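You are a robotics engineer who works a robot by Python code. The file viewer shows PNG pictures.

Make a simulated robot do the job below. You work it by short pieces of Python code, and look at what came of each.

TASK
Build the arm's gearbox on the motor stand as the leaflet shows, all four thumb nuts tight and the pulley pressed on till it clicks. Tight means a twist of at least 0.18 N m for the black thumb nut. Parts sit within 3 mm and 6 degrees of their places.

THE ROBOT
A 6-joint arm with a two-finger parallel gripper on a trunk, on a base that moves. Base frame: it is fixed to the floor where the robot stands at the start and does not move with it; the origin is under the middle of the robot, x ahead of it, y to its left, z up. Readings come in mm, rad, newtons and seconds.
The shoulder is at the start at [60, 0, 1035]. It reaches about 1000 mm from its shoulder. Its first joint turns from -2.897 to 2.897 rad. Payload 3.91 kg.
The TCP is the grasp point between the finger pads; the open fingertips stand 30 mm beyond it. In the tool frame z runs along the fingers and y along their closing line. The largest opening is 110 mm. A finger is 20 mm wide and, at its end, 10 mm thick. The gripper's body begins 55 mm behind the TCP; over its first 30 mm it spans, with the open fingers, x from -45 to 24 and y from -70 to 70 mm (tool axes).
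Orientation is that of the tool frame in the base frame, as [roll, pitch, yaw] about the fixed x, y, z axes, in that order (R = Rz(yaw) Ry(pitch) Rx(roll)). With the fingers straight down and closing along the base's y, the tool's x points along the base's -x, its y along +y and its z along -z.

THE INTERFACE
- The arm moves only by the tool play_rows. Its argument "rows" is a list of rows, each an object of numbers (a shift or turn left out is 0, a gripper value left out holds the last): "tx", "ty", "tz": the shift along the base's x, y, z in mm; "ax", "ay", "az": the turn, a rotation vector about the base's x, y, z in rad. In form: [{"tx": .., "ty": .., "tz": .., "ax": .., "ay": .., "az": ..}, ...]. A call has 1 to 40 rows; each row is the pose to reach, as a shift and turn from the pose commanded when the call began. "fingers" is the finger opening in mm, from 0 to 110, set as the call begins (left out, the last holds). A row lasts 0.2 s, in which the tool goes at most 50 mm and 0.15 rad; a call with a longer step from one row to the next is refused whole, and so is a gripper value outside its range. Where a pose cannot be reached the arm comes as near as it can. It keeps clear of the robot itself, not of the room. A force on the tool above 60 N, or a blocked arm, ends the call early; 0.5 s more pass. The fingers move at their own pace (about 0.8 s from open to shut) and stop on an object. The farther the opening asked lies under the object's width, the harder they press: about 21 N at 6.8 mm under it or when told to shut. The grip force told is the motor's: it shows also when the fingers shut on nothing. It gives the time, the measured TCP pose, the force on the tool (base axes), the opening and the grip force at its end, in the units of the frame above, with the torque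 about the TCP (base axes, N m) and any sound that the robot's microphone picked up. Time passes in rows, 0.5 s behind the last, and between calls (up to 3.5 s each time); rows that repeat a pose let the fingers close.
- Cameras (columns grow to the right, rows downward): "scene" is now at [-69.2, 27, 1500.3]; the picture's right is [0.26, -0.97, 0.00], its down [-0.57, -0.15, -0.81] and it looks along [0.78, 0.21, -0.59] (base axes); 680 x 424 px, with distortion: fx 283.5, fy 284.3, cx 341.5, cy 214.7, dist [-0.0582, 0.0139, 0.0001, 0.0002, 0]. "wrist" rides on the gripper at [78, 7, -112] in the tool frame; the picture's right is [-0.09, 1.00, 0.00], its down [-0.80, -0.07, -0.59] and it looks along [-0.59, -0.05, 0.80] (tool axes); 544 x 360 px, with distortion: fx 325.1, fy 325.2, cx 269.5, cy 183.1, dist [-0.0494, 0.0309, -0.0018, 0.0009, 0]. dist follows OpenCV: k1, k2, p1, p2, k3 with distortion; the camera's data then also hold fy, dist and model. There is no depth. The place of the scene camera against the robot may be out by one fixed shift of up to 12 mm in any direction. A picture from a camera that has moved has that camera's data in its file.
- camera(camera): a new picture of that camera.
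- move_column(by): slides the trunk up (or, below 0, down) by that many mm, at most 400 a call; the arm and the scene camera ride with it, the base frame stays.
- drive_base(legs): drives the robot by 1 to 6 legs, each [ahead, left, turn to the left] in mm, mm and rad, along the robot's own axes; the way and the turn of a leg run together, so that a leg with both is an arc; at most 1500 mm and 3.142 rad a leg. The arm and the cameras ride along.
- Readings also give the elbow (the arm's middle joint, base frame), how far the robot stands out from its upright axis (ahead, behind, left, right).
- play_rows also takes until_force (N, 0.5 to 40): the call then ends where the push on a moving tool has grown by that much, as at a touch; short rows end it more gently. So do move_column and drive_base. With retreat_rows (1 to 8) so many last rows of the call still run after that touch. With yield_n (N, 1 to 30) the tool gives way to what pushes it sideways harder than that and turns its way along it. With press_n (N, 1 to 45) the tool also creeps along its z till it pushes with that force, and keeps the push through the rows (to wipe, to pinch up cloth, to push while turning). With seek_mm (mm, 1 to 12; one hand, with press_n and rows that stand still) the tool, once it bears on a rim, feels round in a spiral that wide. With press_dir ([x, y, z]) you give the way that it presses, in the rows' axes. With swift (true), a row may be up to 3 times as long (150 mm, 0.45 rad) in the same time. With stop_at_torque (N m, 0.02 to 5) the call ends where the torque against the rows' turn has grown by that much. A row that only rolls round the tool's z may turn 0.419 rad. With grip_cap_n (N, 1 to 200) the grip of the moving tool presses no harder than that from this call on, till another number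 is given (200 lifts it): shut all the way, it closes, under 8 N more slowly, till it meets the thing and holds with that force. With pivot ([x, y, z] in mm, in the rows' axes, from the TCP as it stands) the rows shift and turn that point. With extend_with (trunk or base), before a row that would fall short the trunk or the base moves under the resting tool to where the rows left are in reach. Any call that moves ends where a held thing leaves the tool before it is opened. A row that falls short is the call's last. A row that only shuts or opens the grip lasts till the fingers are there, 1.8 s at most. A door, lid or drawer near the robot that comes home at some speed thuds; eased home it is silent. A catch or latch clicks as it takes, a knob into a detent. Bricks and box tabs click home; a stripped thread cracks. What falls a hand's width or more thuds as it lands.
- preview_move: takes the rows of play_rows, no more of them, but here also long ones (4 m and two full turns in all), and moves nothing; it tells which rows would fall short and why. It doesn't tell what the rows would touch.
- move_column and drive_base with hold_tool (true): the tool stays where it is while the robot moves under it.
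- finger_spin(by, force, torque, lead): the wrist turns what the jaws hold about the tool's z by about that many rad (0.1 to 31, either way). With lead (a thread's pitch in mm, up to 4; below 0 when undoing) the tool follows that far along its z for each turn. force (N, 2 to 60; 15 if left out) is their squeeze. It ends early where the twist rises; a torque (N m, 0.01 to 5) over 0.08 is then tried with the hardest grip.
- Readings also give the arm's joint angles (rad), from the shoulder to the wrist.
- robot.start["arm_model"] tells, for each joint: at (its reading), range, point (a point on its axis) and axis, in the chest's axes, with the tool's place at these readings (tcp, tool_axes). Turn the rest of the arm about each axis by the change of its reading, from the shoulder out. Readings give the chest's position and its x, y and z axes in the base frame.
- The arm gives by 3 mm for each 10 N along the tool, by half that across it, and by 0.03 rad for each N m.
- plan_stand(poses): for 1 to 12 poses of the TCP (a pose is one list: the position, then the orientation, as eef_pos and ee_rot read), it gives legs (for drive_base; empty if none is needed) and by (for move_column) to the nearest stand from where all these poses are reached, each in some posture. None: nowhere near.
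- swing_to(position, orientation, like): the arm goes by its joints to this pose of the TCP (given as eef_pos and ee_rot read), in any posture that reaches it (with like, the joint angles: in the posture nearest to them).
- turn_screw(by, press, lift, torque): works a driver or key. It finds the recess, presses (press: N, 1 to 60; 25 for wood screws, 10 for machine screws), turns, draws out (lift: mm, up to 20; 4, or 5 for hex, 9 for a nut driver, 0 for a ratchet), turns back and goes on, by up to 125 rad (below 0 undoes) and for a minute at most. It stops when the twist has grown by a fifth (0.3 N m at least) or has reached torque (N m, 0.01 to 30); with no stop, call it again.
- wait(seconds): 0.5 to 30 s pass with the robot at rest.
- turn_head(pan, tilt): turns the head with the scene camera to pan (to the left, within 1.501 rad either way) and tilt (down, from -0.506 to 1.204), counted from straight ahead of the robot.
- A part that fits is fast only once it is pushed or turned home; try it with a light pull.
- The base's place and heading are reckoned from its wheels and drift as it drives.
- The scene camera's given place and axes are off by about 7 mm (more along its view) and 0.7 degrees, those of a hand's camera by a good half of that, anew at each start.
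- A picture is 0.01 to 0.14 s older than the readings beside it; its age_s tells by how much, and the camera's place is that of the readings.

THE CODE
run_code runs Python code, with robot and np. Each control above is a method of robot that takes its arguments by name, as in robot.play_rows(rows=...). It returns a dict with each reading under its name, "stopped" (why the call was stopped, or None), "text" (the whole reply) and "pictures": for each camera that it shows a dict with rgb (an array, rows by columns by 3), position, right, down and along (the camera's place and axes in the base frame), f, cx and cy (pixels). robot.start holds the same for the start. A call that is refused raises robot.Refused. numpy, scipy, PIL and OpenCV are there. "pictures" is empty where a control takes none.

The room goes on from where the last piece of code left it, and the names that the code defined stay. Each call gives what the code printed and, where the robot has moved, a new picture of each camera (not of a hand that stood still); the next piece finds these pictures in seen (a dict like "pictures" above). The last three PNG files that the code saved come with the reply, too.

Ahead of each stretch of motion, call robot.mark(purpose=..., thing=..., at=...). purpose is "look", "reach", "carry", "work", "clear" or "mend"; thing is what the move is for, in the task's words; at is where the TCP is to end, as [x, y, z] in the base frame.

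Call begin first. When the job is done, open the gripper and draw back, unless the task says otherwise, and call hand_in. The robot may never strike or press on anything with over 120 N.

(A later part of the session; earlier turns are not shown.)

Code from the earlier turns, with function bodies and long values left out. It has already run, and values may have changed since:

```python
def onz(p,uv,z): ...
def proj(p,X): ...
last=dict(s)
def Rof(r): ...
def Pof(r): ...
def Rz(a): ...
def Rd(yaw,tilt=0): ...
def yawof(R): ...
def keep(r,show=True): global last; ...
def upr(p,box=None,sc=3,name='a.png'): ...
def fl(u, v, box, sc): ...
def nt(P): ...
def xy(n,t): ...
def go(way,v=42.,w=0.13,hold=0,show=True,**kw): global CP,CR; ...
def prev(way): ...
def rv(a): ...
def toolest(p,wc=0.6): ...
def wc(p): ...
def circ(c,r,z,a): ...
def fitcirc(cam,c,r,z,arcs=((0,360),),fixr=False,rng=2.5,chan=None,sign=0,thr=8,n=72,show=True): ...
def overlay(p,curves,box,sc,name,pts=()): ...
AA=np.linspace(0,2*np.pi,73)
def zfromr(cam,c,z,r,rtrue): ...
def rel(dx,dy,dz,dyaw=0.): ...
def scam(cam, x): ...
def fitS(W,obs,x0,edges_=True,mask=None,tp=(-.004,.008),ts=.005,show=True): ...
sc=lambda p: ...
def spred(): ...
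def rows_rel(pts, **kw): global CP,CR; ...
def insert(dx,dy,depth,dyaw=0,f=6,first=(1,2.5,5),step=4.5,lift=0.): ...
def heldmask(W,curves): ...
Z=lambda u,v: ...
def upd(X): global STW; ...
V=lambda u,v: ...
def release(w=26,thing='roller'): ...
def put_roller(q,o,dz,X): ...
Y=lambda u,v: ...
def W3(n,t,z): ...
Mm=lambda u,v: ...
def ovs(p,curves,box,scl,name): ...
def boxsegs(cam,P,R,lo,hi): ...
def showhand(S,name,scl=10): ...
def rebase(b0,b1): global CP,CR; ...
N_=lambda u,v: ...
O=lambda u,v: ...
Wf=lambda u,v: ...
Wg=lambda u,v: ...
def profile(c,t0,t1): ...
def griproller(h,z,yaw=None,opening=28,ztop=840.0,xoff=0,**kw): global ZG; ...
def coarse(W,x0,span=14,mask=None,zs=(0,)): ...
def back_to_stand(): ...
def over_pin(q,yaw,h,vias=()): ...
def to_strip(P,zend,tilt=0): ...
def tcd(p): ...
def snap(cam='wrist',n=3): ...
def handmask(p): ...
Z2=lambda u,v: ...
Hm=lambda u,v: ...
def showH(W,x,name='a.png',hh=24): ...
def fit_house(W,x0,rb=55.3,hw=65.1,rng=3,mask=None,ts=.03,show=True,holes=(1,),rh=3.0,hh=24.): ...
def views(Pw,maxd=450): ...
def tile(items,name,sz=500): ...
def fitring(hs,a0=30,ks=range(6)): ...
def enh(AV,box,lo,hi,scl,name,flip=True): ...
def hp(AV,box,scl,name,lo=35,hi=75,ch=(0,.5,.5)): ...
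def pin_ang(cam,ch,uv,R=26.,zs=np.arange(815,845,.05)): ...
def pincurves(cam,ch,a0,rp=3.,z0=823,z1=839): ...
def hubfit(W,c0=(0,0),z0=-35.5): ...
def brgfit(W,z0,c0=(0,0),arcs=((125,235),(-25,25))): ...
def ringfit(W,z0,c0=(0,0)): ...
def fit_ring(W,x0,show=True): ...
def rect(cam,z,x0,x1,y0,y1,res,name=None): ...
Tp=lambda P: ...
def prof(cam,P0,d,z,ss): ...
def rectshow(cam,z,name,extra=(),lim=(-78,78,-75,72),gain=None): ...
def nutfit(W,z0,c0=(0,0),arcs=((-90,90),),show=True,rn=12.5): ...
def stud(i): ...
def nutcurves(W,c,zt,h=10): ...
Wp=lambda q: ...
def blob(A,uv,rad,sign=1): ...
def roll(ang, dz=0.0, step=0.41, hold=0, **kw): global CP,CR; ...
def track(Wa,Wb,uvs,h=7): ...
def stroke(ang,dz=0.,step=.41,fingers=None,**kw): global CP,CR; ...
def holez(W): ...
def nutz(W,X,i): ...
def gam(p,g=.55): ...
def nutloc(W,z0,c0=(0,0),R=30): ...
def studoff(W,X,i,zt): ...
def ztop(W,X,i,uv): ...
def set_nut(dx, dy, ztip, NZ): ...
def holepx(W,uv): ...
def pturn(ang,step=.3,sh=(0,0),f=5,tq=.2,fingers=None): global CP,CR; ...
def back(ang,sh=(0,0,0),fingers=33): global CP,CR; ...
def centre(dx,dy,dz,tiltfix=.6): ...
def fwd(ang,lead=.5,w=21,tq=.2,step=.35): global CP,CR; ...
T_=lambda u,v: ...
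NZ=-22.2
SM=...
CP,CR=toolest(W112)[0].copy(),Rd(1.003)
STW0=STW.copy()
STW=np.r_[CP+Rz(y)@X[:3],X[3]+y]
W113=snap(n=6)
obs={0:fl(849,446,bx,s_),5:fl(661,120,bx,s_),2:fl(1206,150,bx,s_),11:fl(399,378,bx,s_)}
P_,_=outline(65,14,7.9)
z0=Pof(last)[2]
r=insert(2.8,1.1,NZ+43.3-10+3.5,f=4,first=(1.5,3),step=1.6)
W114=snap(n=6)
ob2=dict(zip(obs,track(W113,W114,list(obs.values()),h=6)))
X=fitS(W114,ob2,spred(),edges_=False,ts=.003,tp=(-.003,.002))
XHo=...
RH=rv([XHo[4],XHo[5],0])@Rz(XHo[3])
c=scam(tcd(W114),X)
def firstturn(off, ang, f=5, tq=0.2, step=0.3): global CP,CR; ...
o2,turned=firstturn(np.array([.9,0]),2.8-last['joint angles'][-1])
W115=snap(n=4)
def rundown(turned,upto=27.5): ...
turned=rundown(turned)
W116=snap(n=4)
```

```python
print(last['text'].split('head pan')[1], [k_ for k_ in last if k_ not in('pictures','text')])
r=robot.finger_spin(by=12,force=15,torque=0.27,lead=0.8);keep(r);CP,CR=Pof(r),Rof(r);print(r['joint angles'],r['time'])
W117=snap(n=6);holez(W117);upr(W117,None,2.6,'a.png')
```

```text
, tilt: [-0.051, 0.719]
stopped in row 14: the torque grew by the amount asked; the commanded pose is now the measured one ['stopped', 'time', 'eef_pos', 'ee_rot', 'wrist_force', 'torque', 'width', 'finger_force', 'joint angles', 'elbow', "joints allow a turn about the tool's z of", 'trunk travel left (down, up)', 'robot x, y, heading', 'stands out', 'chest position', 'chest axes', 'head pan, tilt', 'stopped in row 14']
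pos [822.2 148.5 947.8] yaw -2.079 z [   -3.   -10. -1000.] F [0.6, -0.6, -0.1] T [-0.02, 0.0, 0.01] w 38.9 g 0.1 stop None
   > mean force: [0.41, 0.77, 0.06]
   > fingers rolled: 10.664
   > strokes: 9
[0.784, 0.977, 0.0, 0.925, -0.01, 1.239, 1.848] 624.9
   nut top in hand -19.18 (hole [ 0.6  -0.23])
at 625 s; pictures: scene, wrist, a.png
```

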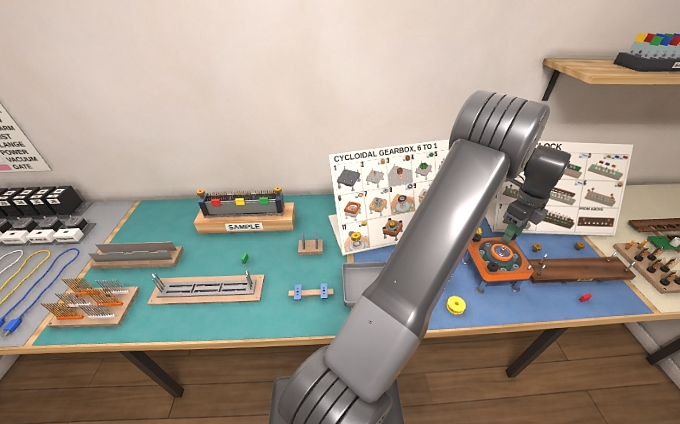

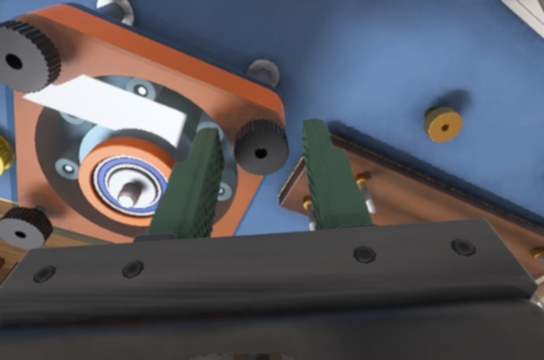

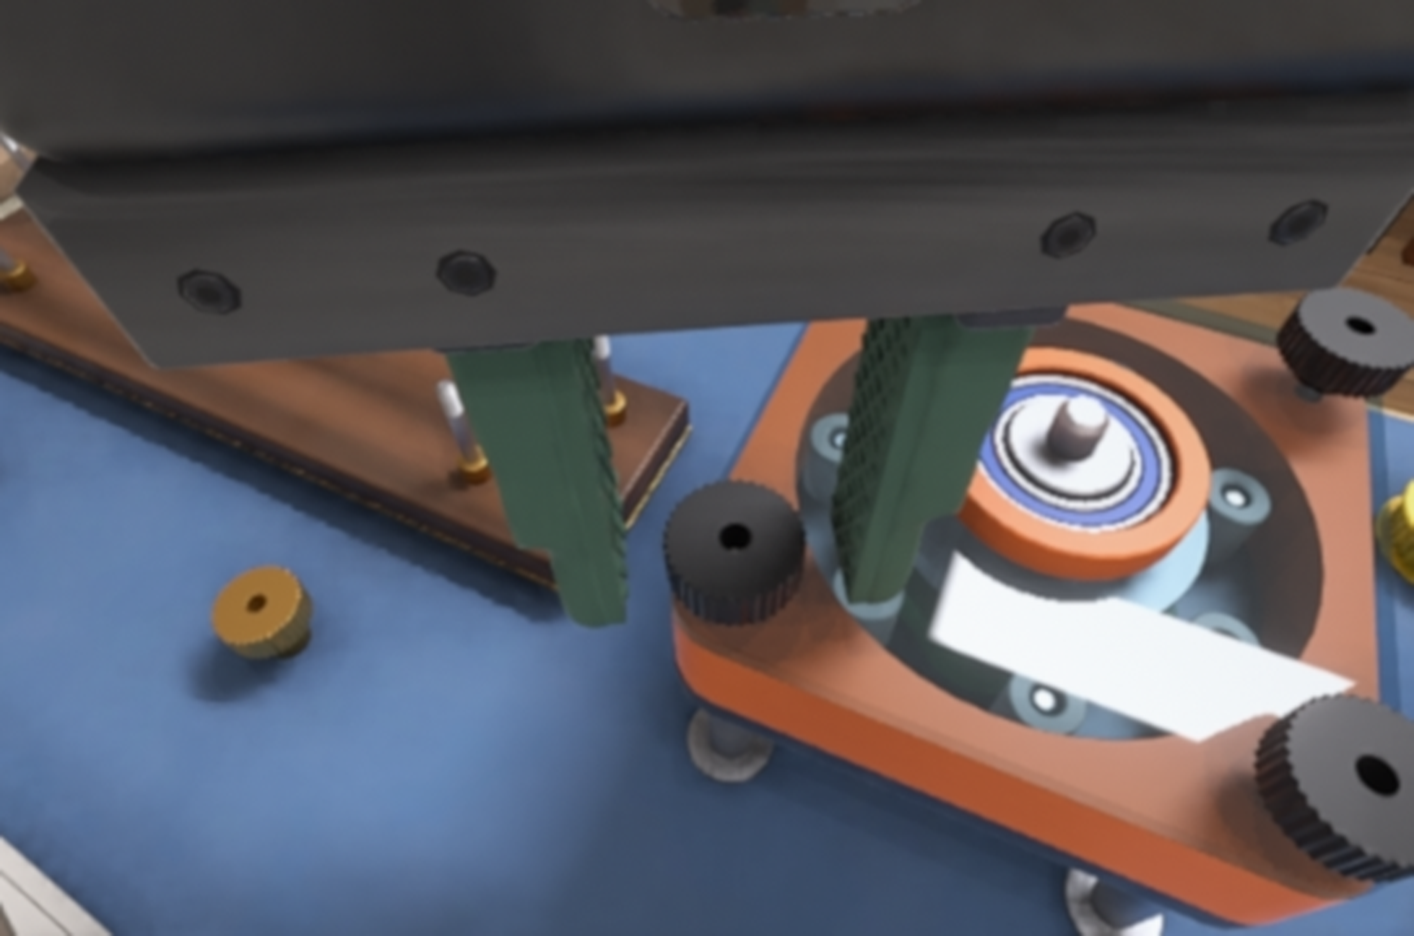

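```python
def heard(r): return [l for l in r['text'].split('\n') if any(w_ in l for w_ in('sound','heard','click','crack','thud','micro'))]
r=robot.play_rows(rows=[dict(tz=0.)]+[dict(az=-.06*(i+1)) for i in range(6)],fingers=0);keep(r);CP,CR=Pof(r),Rof(r)
Ts=[r['torque'][2]]
for i in range(2):
    r=robot.wait(seconds=.5);Ts.append(r['torque'][2])
keep(r);print(Ts,heard(r))
```

```text
pos [820.9 148.7 947.2] yaw -2.436 z [   -6.   -12. -1000.] F [0.9, -0.9, -0.2] T [0.01, 0.01, 0.13] w 24.8 g 21.1 stop None
   > joints allow a turn about the tool's z of: [0.698, -5.061]
pos [820.9 148.7 947.2] yaw -2.438 z [   -6.   -12. -1000.] F [1.5, -0.2, 0.7] T [0.07, 0.11, 0.04] w 24.5 g 20.9 stop None
   > mean force: [0.55, 0.06, 0.61]
[0.13, 0.04, 0.04] []
at 628 s; pictures: scene, wrist
```

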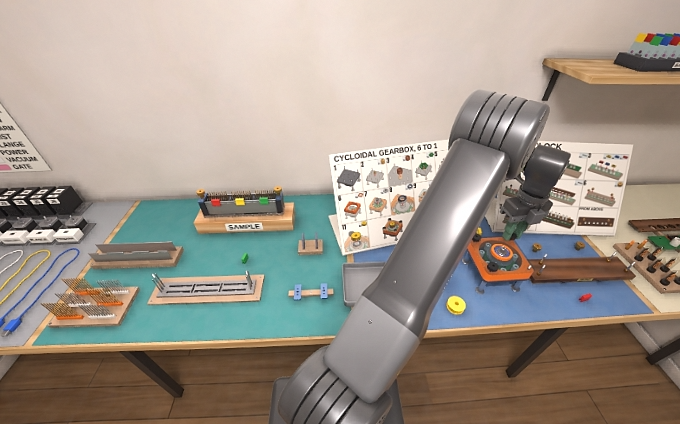

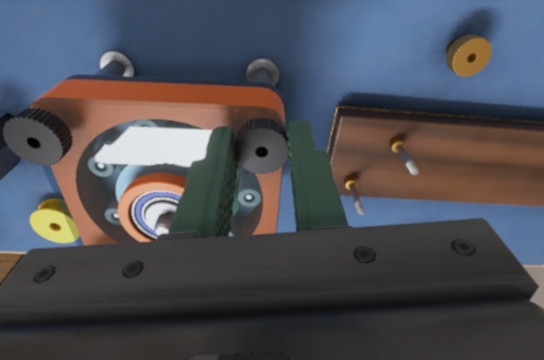

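```python
r=robot.finger_spin(by=4,force=21,torque=0.24,lead=0.8);keep(r);CP,CR=Pof(r),Rof(r);print(r['joint angles'],r['time'])
W118=snap(n=6);holez(W118);upr(W118,None,2.6,'a.png')
```

```text
pos [821.2 149.2 947.3] yaw 0.601 z [  -16.    -7. -1000.] F [0.5, 0.1, -0.2] T [-0.01, 0.0, 0.0] w 38.9 g 0.1 stop the twist at the wrist rose to the torque asked for
   > mean force: [-0.38, -0.34, 0.17]
   > fingers rolled: 0.035
   > strokes: 2
   > stopped: the twist at the wrist rose to the torque asked for
[0.784, 0.981, 0.0, 0.918, -0.01, 1.255, -0.829] 646.1
   nut top in hand -16.92 (hole [1.98 0.01])
at 646 s; pictures: scene, wrist, a.png
```

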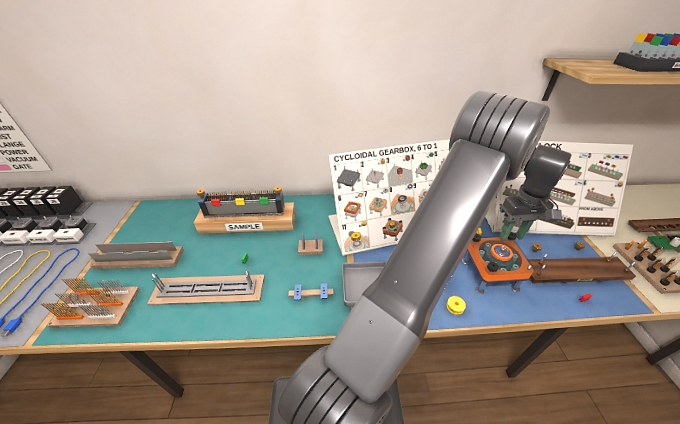

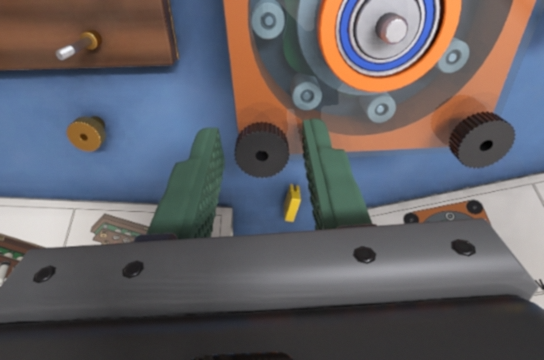

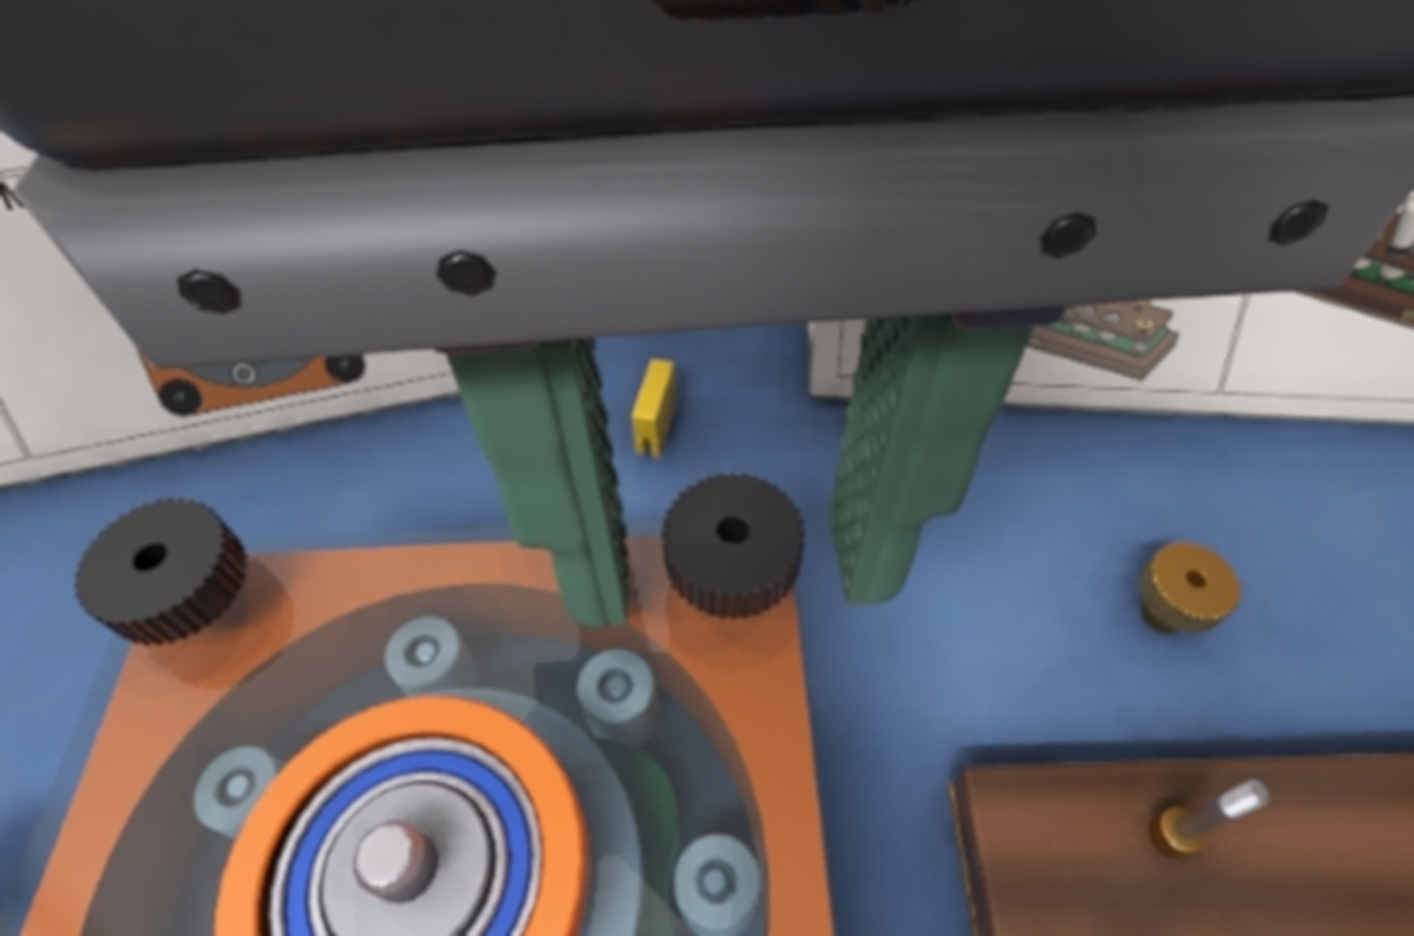

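```python
bx=(0,0,544,360);s_=2.6
obs={0:fl(714,882,bx,s_),1:fl(615,686,bx,s_),2:fl(425,652,bx,s_),3:fl(237,787,bx,s_),12:fl(386,858,bx,s_),14:fl(150,556,bx,s_)}
X=fitS(W118,obs,spred(),edges_=False,ts=.006,tp=(-.002,-.012));nutz(W118,X,8)
STW[:2]+=np.array([821.8,149.0])-stud(8);STW[2]=897.5;print(STW,nt(STW[:2])-nt(STW0[:2]))
c=wc(W117);DR=STW[:2]-STW0[:2]
NUT1=xy(609.5,-15)+DR;PUL=xy(627.8,-108.3)+DR
S118=snap('scene',6);cs=sc(S118);print(nt(NUT1),nt(onz(cs,(423.5,310),837)),nt(PUL),nt(onz(cs,(456.5,302.5),840)))
way=[(CP+[0,0,30],Rd(.6)),(W3(740,-240,1000),Rd(.6)),(W3(640,-70,975),Rd(.6)),(np.r_[NUT1,930],Rd(.6)),(np.r_[NUT1,897],Rd(.6))]
prev(way+[(np.r_[NUT1,858],Rd(.6))])
```

```text
stand [-48.31  54.09 -50.37] mrad [-1610.7     2.6   -16.6] pts [-0.   0.  -0.8 -0.2  0.  -0.1  0.1  0.4  0.1  0.2  0.1 -0.4] edges 0
nut top at 31.15, miss 0.16
[750.07 165.22 897.5   -1.01] [ 0.43 -4.22]
[609.93 -19.22] [615.21 -18.97] [ 628.23 -112.52] [ 629.61 -109.18]
every row is in reach
at 646 s; pictures: scene, wrist
```

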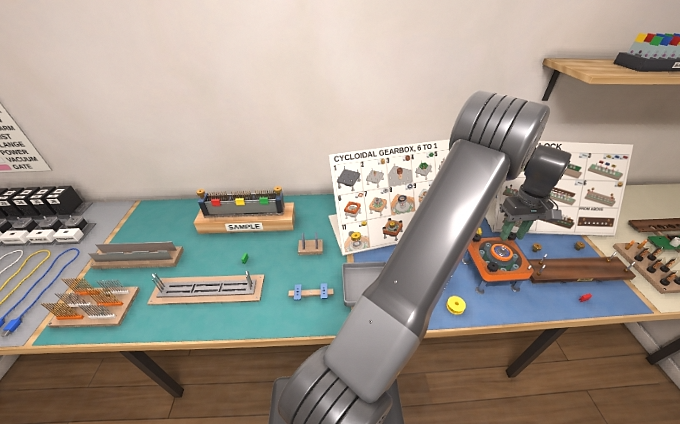

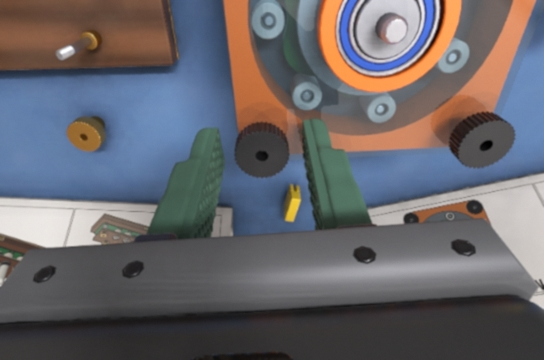

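```python
NUT1=xy(611,-19)
robot.mark(purpose='reach',thing='black thumb nut',at=np.r_[NUT1,858].tolist())
way=[(CP+[0,0,30],Rd(.62)),(W3(738,-240,998),Rd(.75)),(W3(642,-75,975),Rd(1.1)),(np.r_[NUT1,930],Rd(1.25)),(np.r_[NUT1,897],Rd(1.25))]
go(way,fingers=38.9)
W119=snap();upr(W119,None,2.4,'a.png')
```

```text
pos [530.3 301.2 896.3] yaw 1.245 z [    7.     7. -1000.] F [-0.4, -0.3, 0.5] T [0.03, -0.05, 0.02] w 38.9 g 0.1 stop None
   > joints allow a turn about the tool's z of: [4.189, -1.745]
   meas-cmd [-1.13 -0.9  -0.7 ] [ 7. -7. -5.]
at 650 s; pictures: scene, wrist, a.png
```

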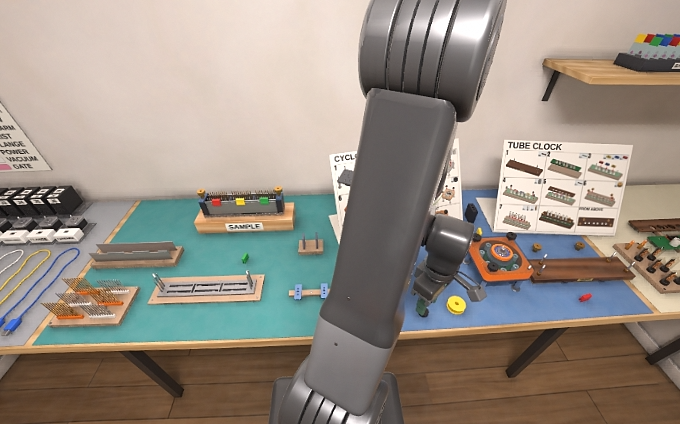

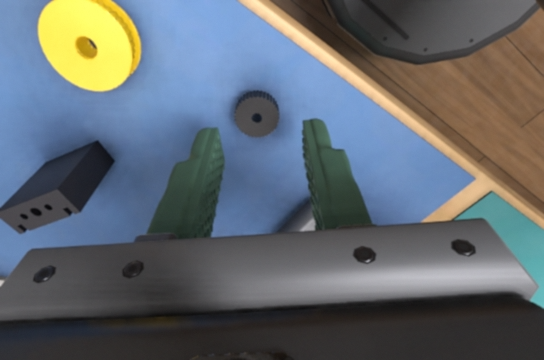

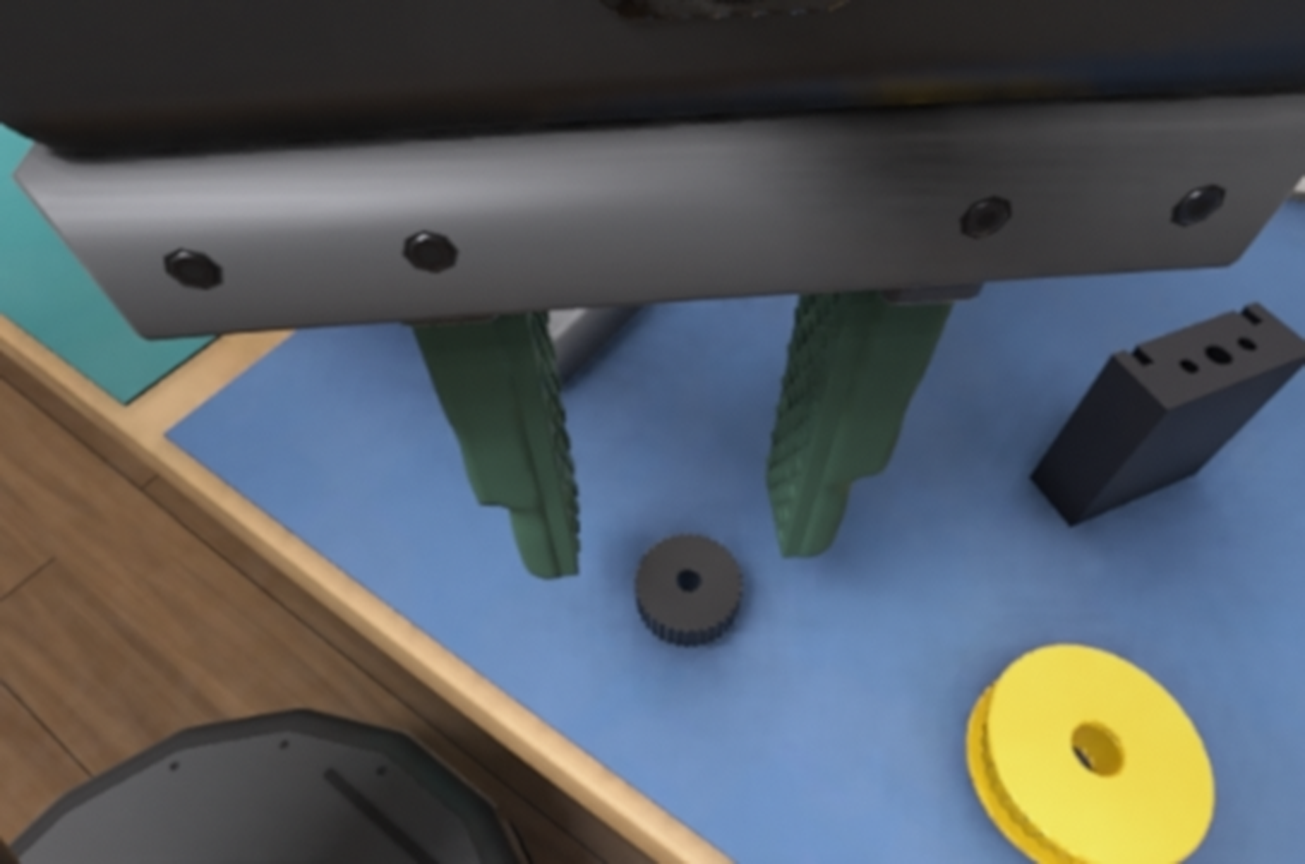

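```python
def settilt(tx,ty):
    global CR
    za=np.array([tx*1e-3,ty*1e-3,-1.]);CR=rv(np.cross([0,0,-1.],za))@Rd(yawof(CR))
ch_,rr=nutloc(W119,-59.5,(0,-3),20);k=tcd(W119);cz,zz=zfromr(k,ch_,-59.5,rr,12.66);print(cz,zz,toolest(W119)[0])
assert np.linalg.norm(ch_)<8
settilt(7,7)
nutw=CP+CR@Rd(0).T@np.r_[ch_,-59.5];print(nutw)
go([(nutw+[0,0,44],Rd(1.25)),(nutw+[0,0,21.5]-Rz(1.25)@[.1,.2,0],Rd(1.25))],v=20)
W120=snap();ch_,rr=nutloc(W120,-21.5,(0,0),20);print(zfromr(k,ch_,-21.5,rr,12.66));upr(W120,(190,80,340,230),6,'a.png')
```

```text
circ c [ 0.97 -3.39] r 2.76 z -59.5 n 36/36 rms 0.08
circ c [ 0.75 -3.34] r 12.57 z -59.5 n 71/72 rms 0.26
by size (array([ 2.8 , -3.71]), np.float64(-63.4607874175431))
[ 1.55 -3.49] -60.765952680520954 [529.78 301.11 896.55]
[535.37 302.37 837.53]
pos [535.7 302.2 858.6] yaw 1.246 z [   -2.    -7. -1000.] F [0.0, -0.6, -0.2] T [-0.03, 0.0, 0.0] w 38.9 g 0.2 stop None
   > joints allow a turn about the tool's z of: [4.189, -1.745]
   meas-cmd [ 0.18 -0.01 -0.43] [-7.  2. -4.]
circ c [-2.25  3.31] r 2.81 z -21.5 n 36/36 rms 0.05
circ c [-2.4   3.26] r 12.40 z -21.5 n 60/72 rms 0.14
by size (array([0.56, 3.05]), np.float64(-26.419222159468703))
(array([-0.65,  3.16]), np.float64(-24.300461532214413))
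at 651 s; pictures: scene, wrist, a.png
```

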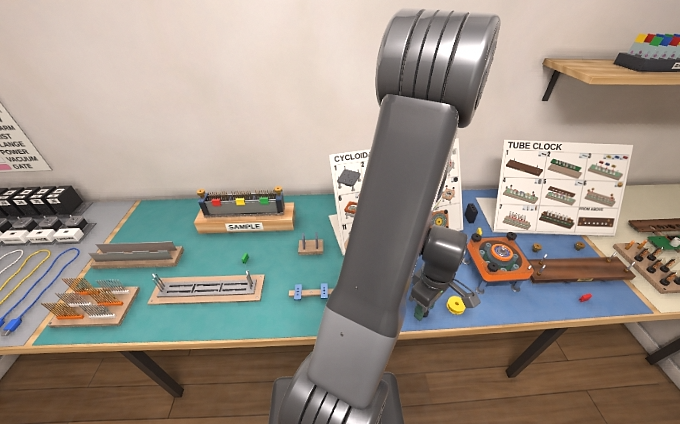

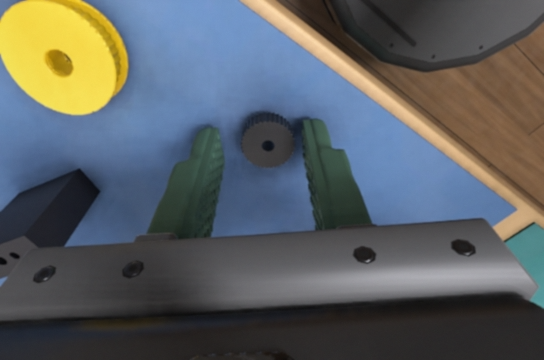

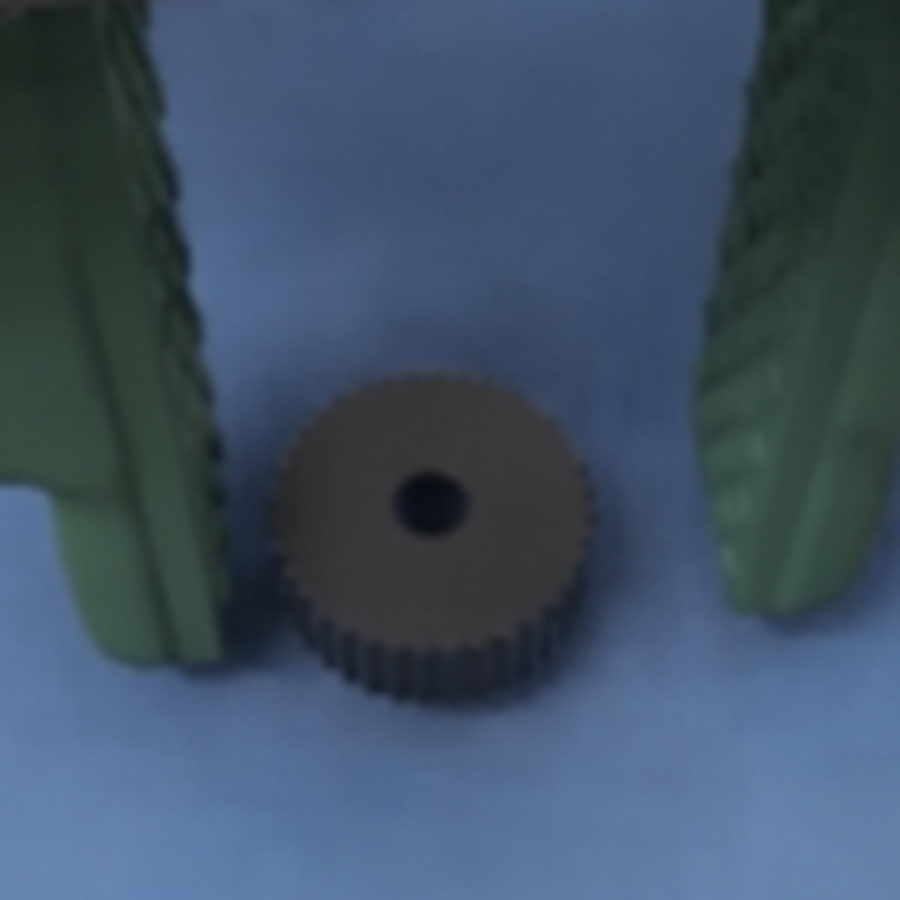

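```python
go([rel(0,0,0)],fingers=0)
W121=snap(n=5);NZ=-22.3;NC,_,_=fitcirc(tcd(W121),(-1.8,.2),2.7,NZ,chan=(1,1,1),sign=1,rng=4)
overlay(W121,nutcurves(W121,NC,NZ),(225,105,300,185),10,'a.png')
```

```text
pos [537.2 299.9 858.6] yaw 1.246 z [   -2.    -7. -1000.] F [-0.4, 0.4, 0.6] T [0.03, 0.02, 0.01] w 24.5 g 20.9 stop None
   > mean force: [-0.03, -0.18, 0.14]
   > joints allow a turn about the tool's z of: [4.189, -1.745]
   meas-cmd [ 1.68 -2.31 -0.43] [-7.  2. -4.]
circ c [0.04 0.16] r 2.77 z -22.3 n 72/72 rms 0.05
at 652 s; pictures: scene, wrist, a.png
```

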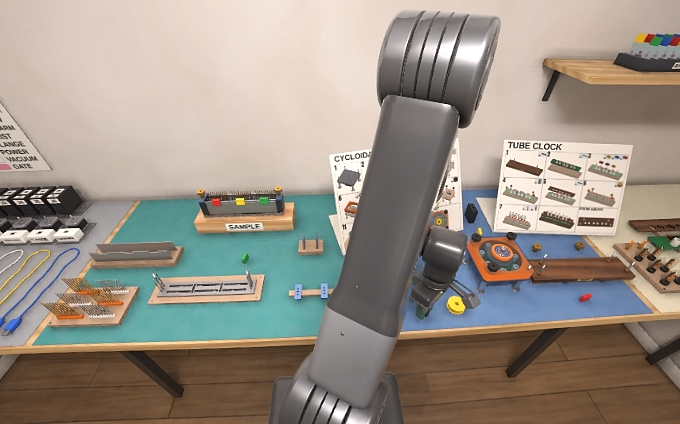

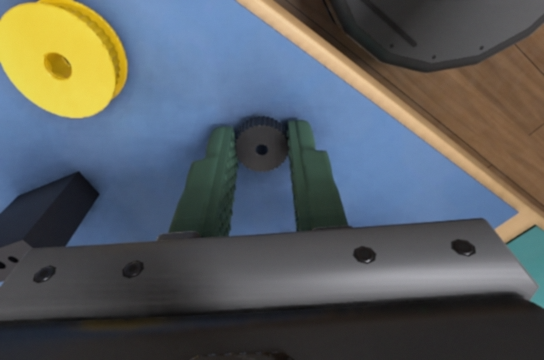

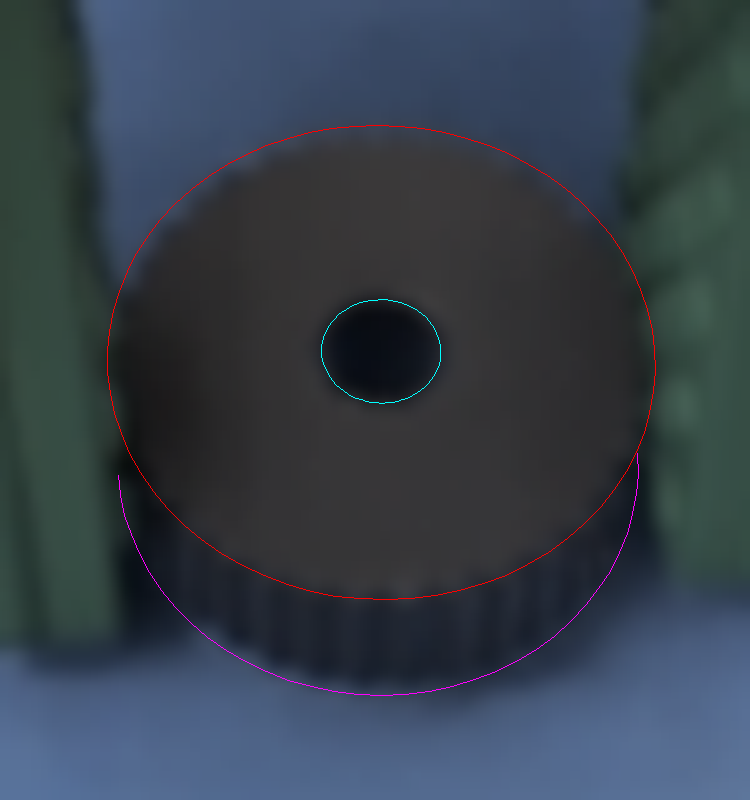

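```python
print(CP, yawof(CR), last['text'])
```

```text
[535.52 302.21 859.03] 1.2500000000000004 time: 651.5
eef_pos: [537.2, 299.9, 858.6]
ee_rot: [-3.141, -0.007, -1.896]
wrist_force: [-0.4, 0.4, 0.6]
mean force: [-0.03, -0.18, 0.14]
torque: [0.03, 0.02, 0.01]
width: 24.5
finger_force: 20.9
joint angles: [0.543, 0.646, 0.0, 2.033, -0.01, 0.463, -1.229]
elbow: [417.0, 369.5, 1408.4]
joints allow a turn about the tool's z of: [4.189, -1.745]
trunk travel left (down, up): [-450.0, 90.0]
robot x, y, heading: [146.9, 335.9, 0.553]
stands out: [406.0, 280.0, 280.0, 297.0]
chest position: [150.2, 333.8, 1035.0]
chest axes: [[0.8523, 0.523, -0.0006], [-0.523, 0.8523, 0.0008], [0.0009, -0.0003, 1.0]]
head pan, tilt: [-0.051, 0.719]
at 652 s; pictures: none, as the robot has not moved
```

```python
for i in (8,9,10,11): print(i, stud(i), nt(np.r_[stud(i),0]) if True else '')
print(nt(CP), STW, NZ, NC)
```

```text
8 [821.8 149. ] [ 779.09 -300.96]
9 [766.29 236.95] [ 777.53 -196.97]
10 [678.34 181.44] [ 673.54 -198.54]
11 [733.85  93.49] [ 675.1  -302.52]
[614.55 -21.04] [750.07 165.22 897.5   -1.01] -22.3 [0.04 0.16]
at 652 s; pictures: none, as the robot has not moved
```

View /tmp/a.png

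```text
The path /tmp/a.png does not exist. Please provide a valid path.
```

```python
yw=2.15
Pt=np.r_[stud(11)-(Rz(yw)@np.r_[NC,0])[:2], STW[2]+22.1+16-NZ+4]
way=[(CP+[0,0,45],Rd(1.27)),(W3(630,-90,975),Rd(1.5)),(W3(660,-220,995),Rd(1.9)),(Pt+[0,0,22],Rd(yw)),(Pt,Rd(yw))]
prev(way)
robot.mark(purpose='carry',thing='thumb nut',at=Pt.tolist())
r=go(way)
print(r['joint angles'])
W122=snap(n=5);upr(W122,None,2.5)
```

```text
every row is in reach
pos [737.3  93.1 961.9] yaw 2.149 z [   -4.    -8. -1000.] F [0.0, 0.2, 0.3] T [0.05, -0.02, 0.02] w 24.5 g 21.5 stop None
   > joints allow a turn about the tool's z of: [5.411, -0.524]
   meas-cmd [ 3.29 -0.44  0.  ] [-8.  4. -1.]
[0.906, 0.838, 0.0, 1.15, -0.009, 1.152, -2.499]
at 654 s; pictures: scene, wrist, a.png
```

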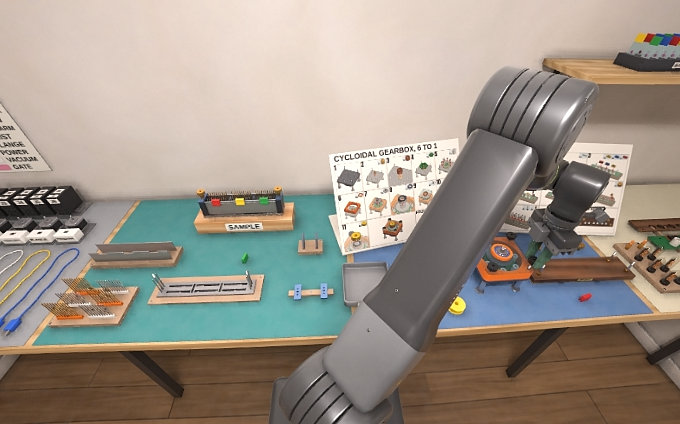

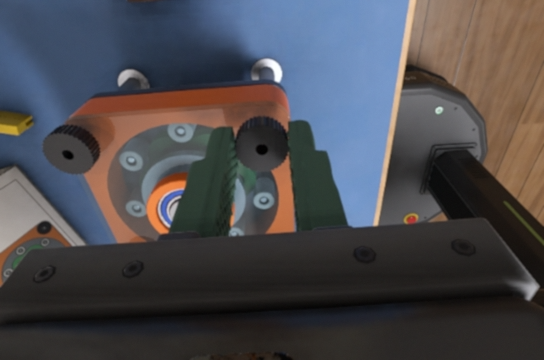

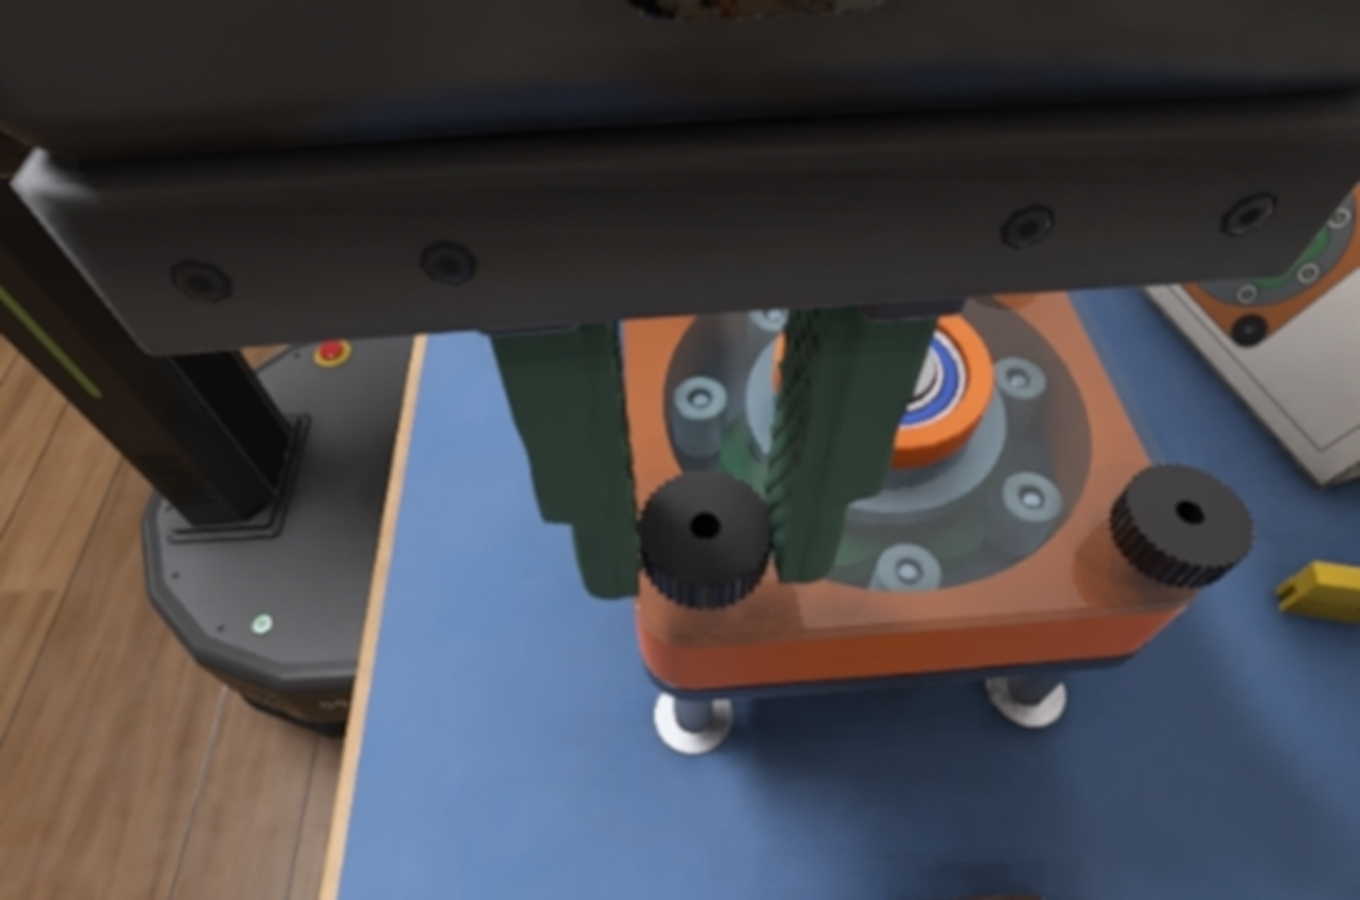

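```python
c=scam(tcd(W122),np.r_[spred(),-.003,.002])
uv=proj(c,SM)
for i,p in enumerate(uv): print(i,np.round(p,1),'upr px',np.round((np.array([544,360])-p-.5)*2.5))
box=(50,105,300,250);upr(W122,box,6)
```

```text
0 [176.2 127.6] upr px [918. 580.]
1 [127.2 156.4] upr px [1041.  508.]
2 [133.3 204.1] upr px [1026.  388.]
3 [178.4 233.7] upr px [913. 315.]
4 [230.6 230.9] upr px [782. 321.]
5 [259.9 196.7] upr px [709. 407.]
6 [239.9 148.8] upr px [759. 527.]
7 [189.7 198.5] upr px [885. 402.]
8 [ 70.3 143.4] upr px [1183.  540.]
9 [132.6 267.8] upr px [1027.  229.]
10 [274.6 261.1] upr px [672. 246.]
11 [262.1 129.7] upr px [703. 574.]
12 [182.4 223.1] upr px [903. 341.]
13 [ 62.9 151. ] upr px [1201.  521.]
14 [129.  276.7] upr px [1036.  207.]
15 [274.9 270. ] upr px [672. 224.]
16 [262.  137.1] upr px [704. 556.]
at 654 s; pictures: a.png
```

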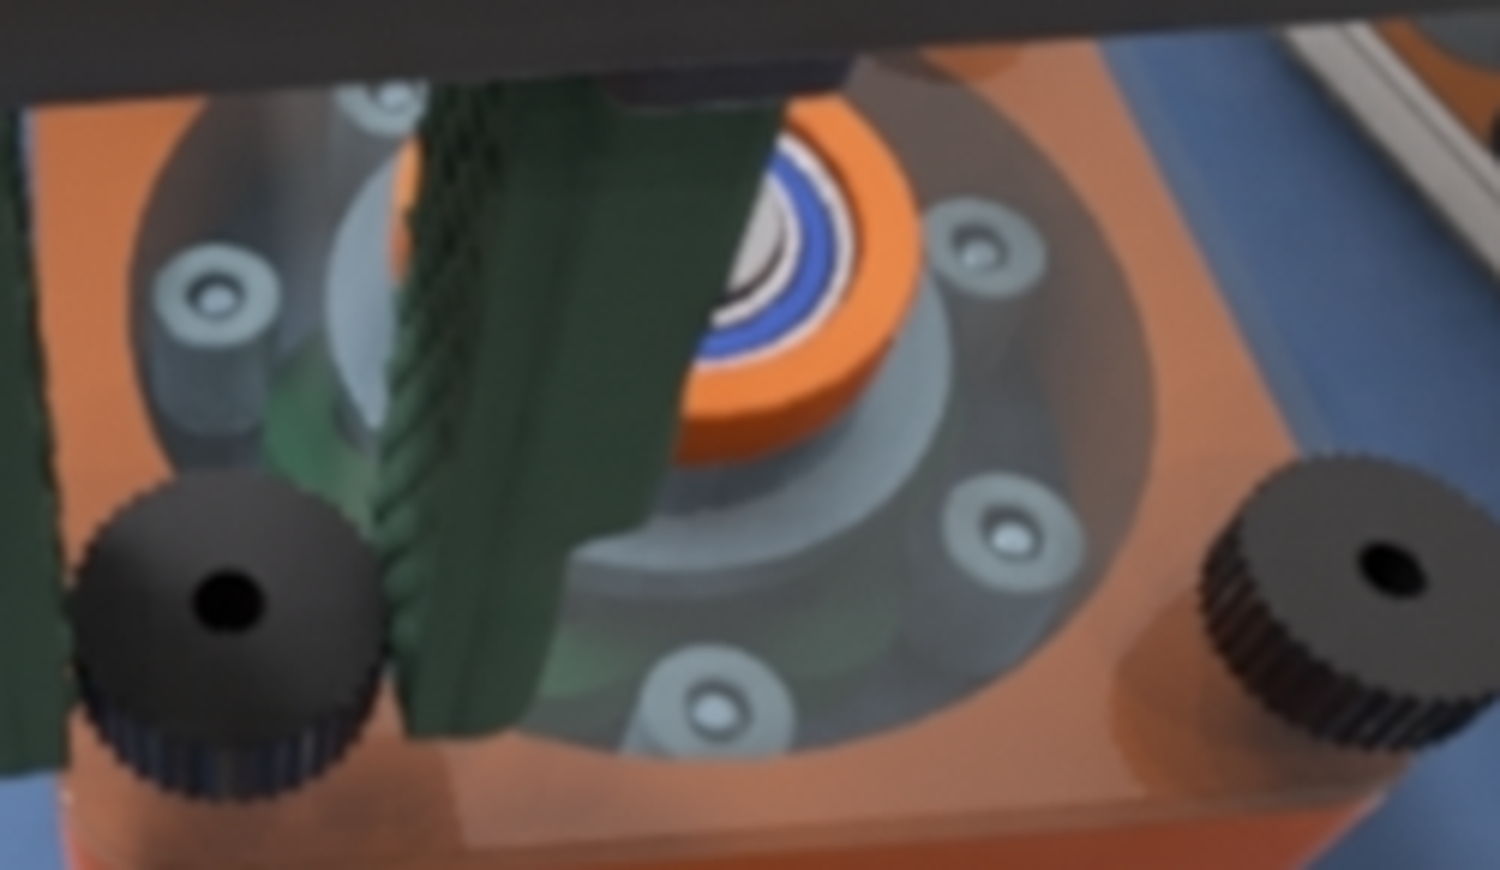

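```python
obs={0:fl(713,712,box,6),1:fl(1011,539,box,6),2:fl(980,253,box,6),5:fl(217,298,box,6),4:fl(394,95,box,6)}
X=fitS(W122,obs,spred(),edges_=False,ts=.003,tp=(-.003,.002));off,zt=studoff(W122,X,11,NZ)
ztop(W122,X,8,fl(1393,570,box,6))
obs[13]=fl(1393,570,box,6)
X2=fitS(W122,obs,spred(),edges_=False,ts=.003,tp=(-.003,.002));off2,zt2=studoff(W122,X2,11,NZ)
print(spred())
```

```text
stand [ 52.8  -50.33 -62.86] mrad [-3161.1    -5.1     1.7] pts [-0.2  0.2 -0.1 -0.1  0.3 -0.2  0.2  0.  -0.1  0.2] edges 0
nut [-0.09  0.16] stud tip [  1.86   2.78 -40.94] offset [1.95 2.62]
top at 29.95, miss 0.07
stand [ 52.75 -50.32 -62.82] mrad [-3161.3    -4.9     1.4] pts [-0.2  0.1 -0.1 -0.2  0.3 -0.3  0.2  0.  -0.1  0.2  0.   0.1] edges 0
nut [-0.09  0.16] stud tip [  1.82   2.8  -40.9 ] offset [1.9  2.64]
[ 51.19 -52.68 -64.4   -3.16]
at 654 s; pictures: none, as the robot has not moved
```

```python
upd(X2)
r=insert(off2[0],off2[1],NZ-zt2-10+3.5,f=4,first=(1.5,3),step=1.6)
W123=snap(n=5);upr(W123,box,6);holez(W123)
```

```text
stand now [747.25 165.23 899.08] -1.0113
pos [733.2  92.3 957.5] yaw 2.148 z [   -4.    -7. -1000.] F [0.4, 0.2, 0.1] T [0.0, 0.05, -0.02] w 24.5 g 20.8 stop stopped in row 8: the force on the tool changed by as much as was asked; the commanded pose now lies on the row's line, as far along as the tool got
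   > joints allow a turn about the tool's z of: [5.411, -0.349]
   > stopped in row 8: the force on the tool changed by as much as was asked; the commanded pose now lies on the row's line, as far along as the tool got
down 4.4 of 12.1
   nut top in hand -22.61 (hole [-1.43  0.34])
at 656 s; pictures: scene, wrist, a.png
```

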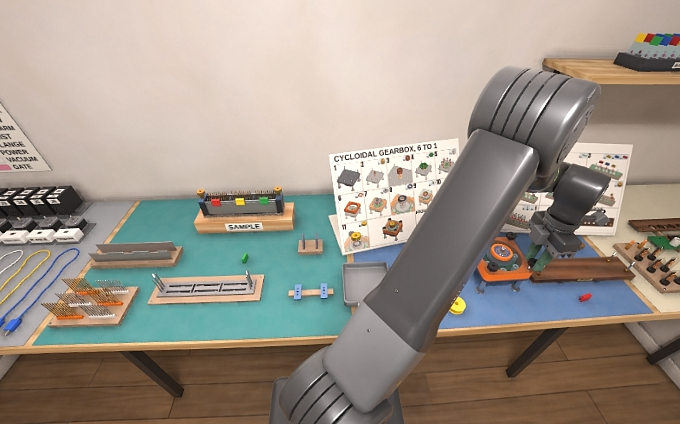

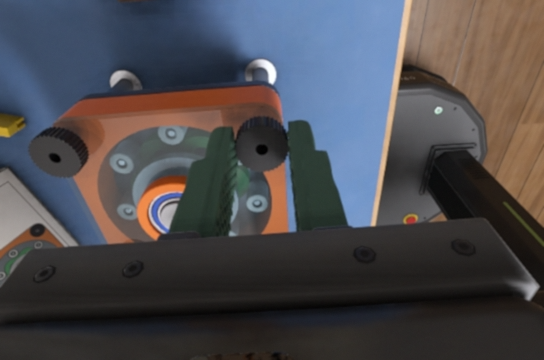

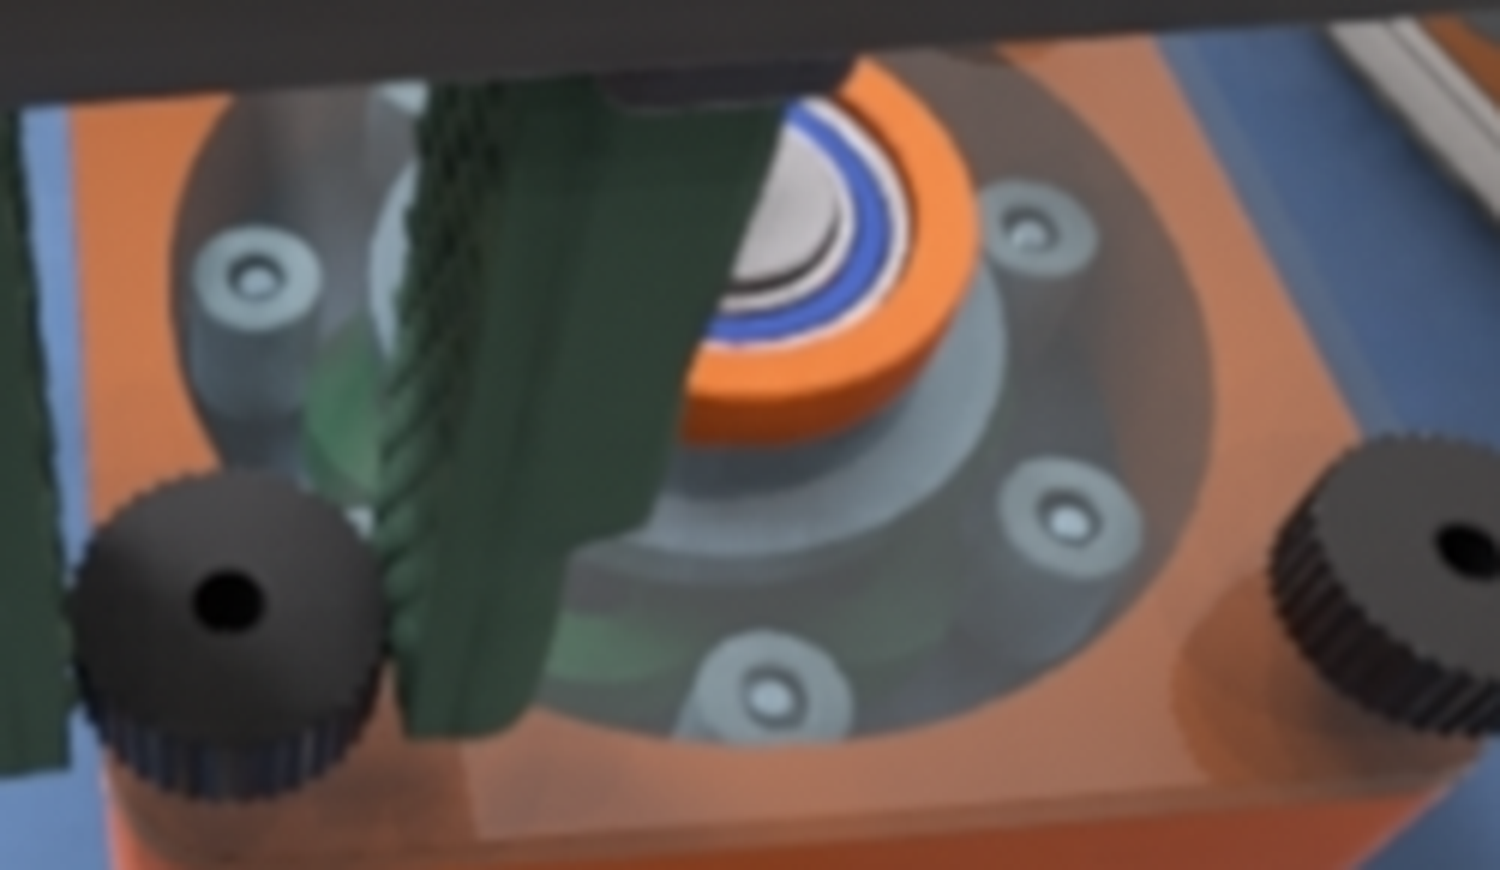

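```python
obs={0:fl(769,696,box,6),1:fl(1070,522,box,6),2:fl(1026,233,box,6),5:fl(255,281,box,6),13:fl(1470,551,box,6)}
X=fitS(W123,obs,spred(),edges_=False,ts=.003,tp=(-.003,.002));off,zt=studoff(W123,X,11,NZ)
```

```text
stand [ 51.83 -54.6  -58.81] mrad [-3157.3    -3.9     0.3] pts [-0.2 -0.2  0.4 -0.1 -0.1 -0.3  0.1  0.2 -0.   0.3] edges 0
nut [-0.08  0.16] stud tip [  0.66  -1.7  -36.9 ] offset [ 0.74 -1.86]
at 656 s; pictures: none, as the robot has not moved
```

```python
robot.mark(purpose='work',thing='thumb nut',at=(CP+[0,0,-5]).tolist())
z0=Pof(last)[2]
r=rows_rel([(off[0]*s,off[1]*s,0) for s in (.35,.7,1,1,1,1)],press_n=5);print('sank',z0-Pof(r)[2])
W124=snap(n=5);upr(W124,box,6);holez(W124)
```

```text
pos [733.2  94.1 952.4] yaw 2.147 z [   -1.    -9. -1000.] F [0.8, -0.4, 1.1] T [-0.02, 0.01, -0.01] w 24.6 g 20.9 stop None
   > mean force: [0.03, -0.29, -0.02]
   > joints allow a turn about the tool's z of: [5.411, -0.524]
sank 5.100000000000023
   nut top in hand -22.79 (hole [-1.53  0.39])
at 658 s; pictures: scene, wrist, a.png
```

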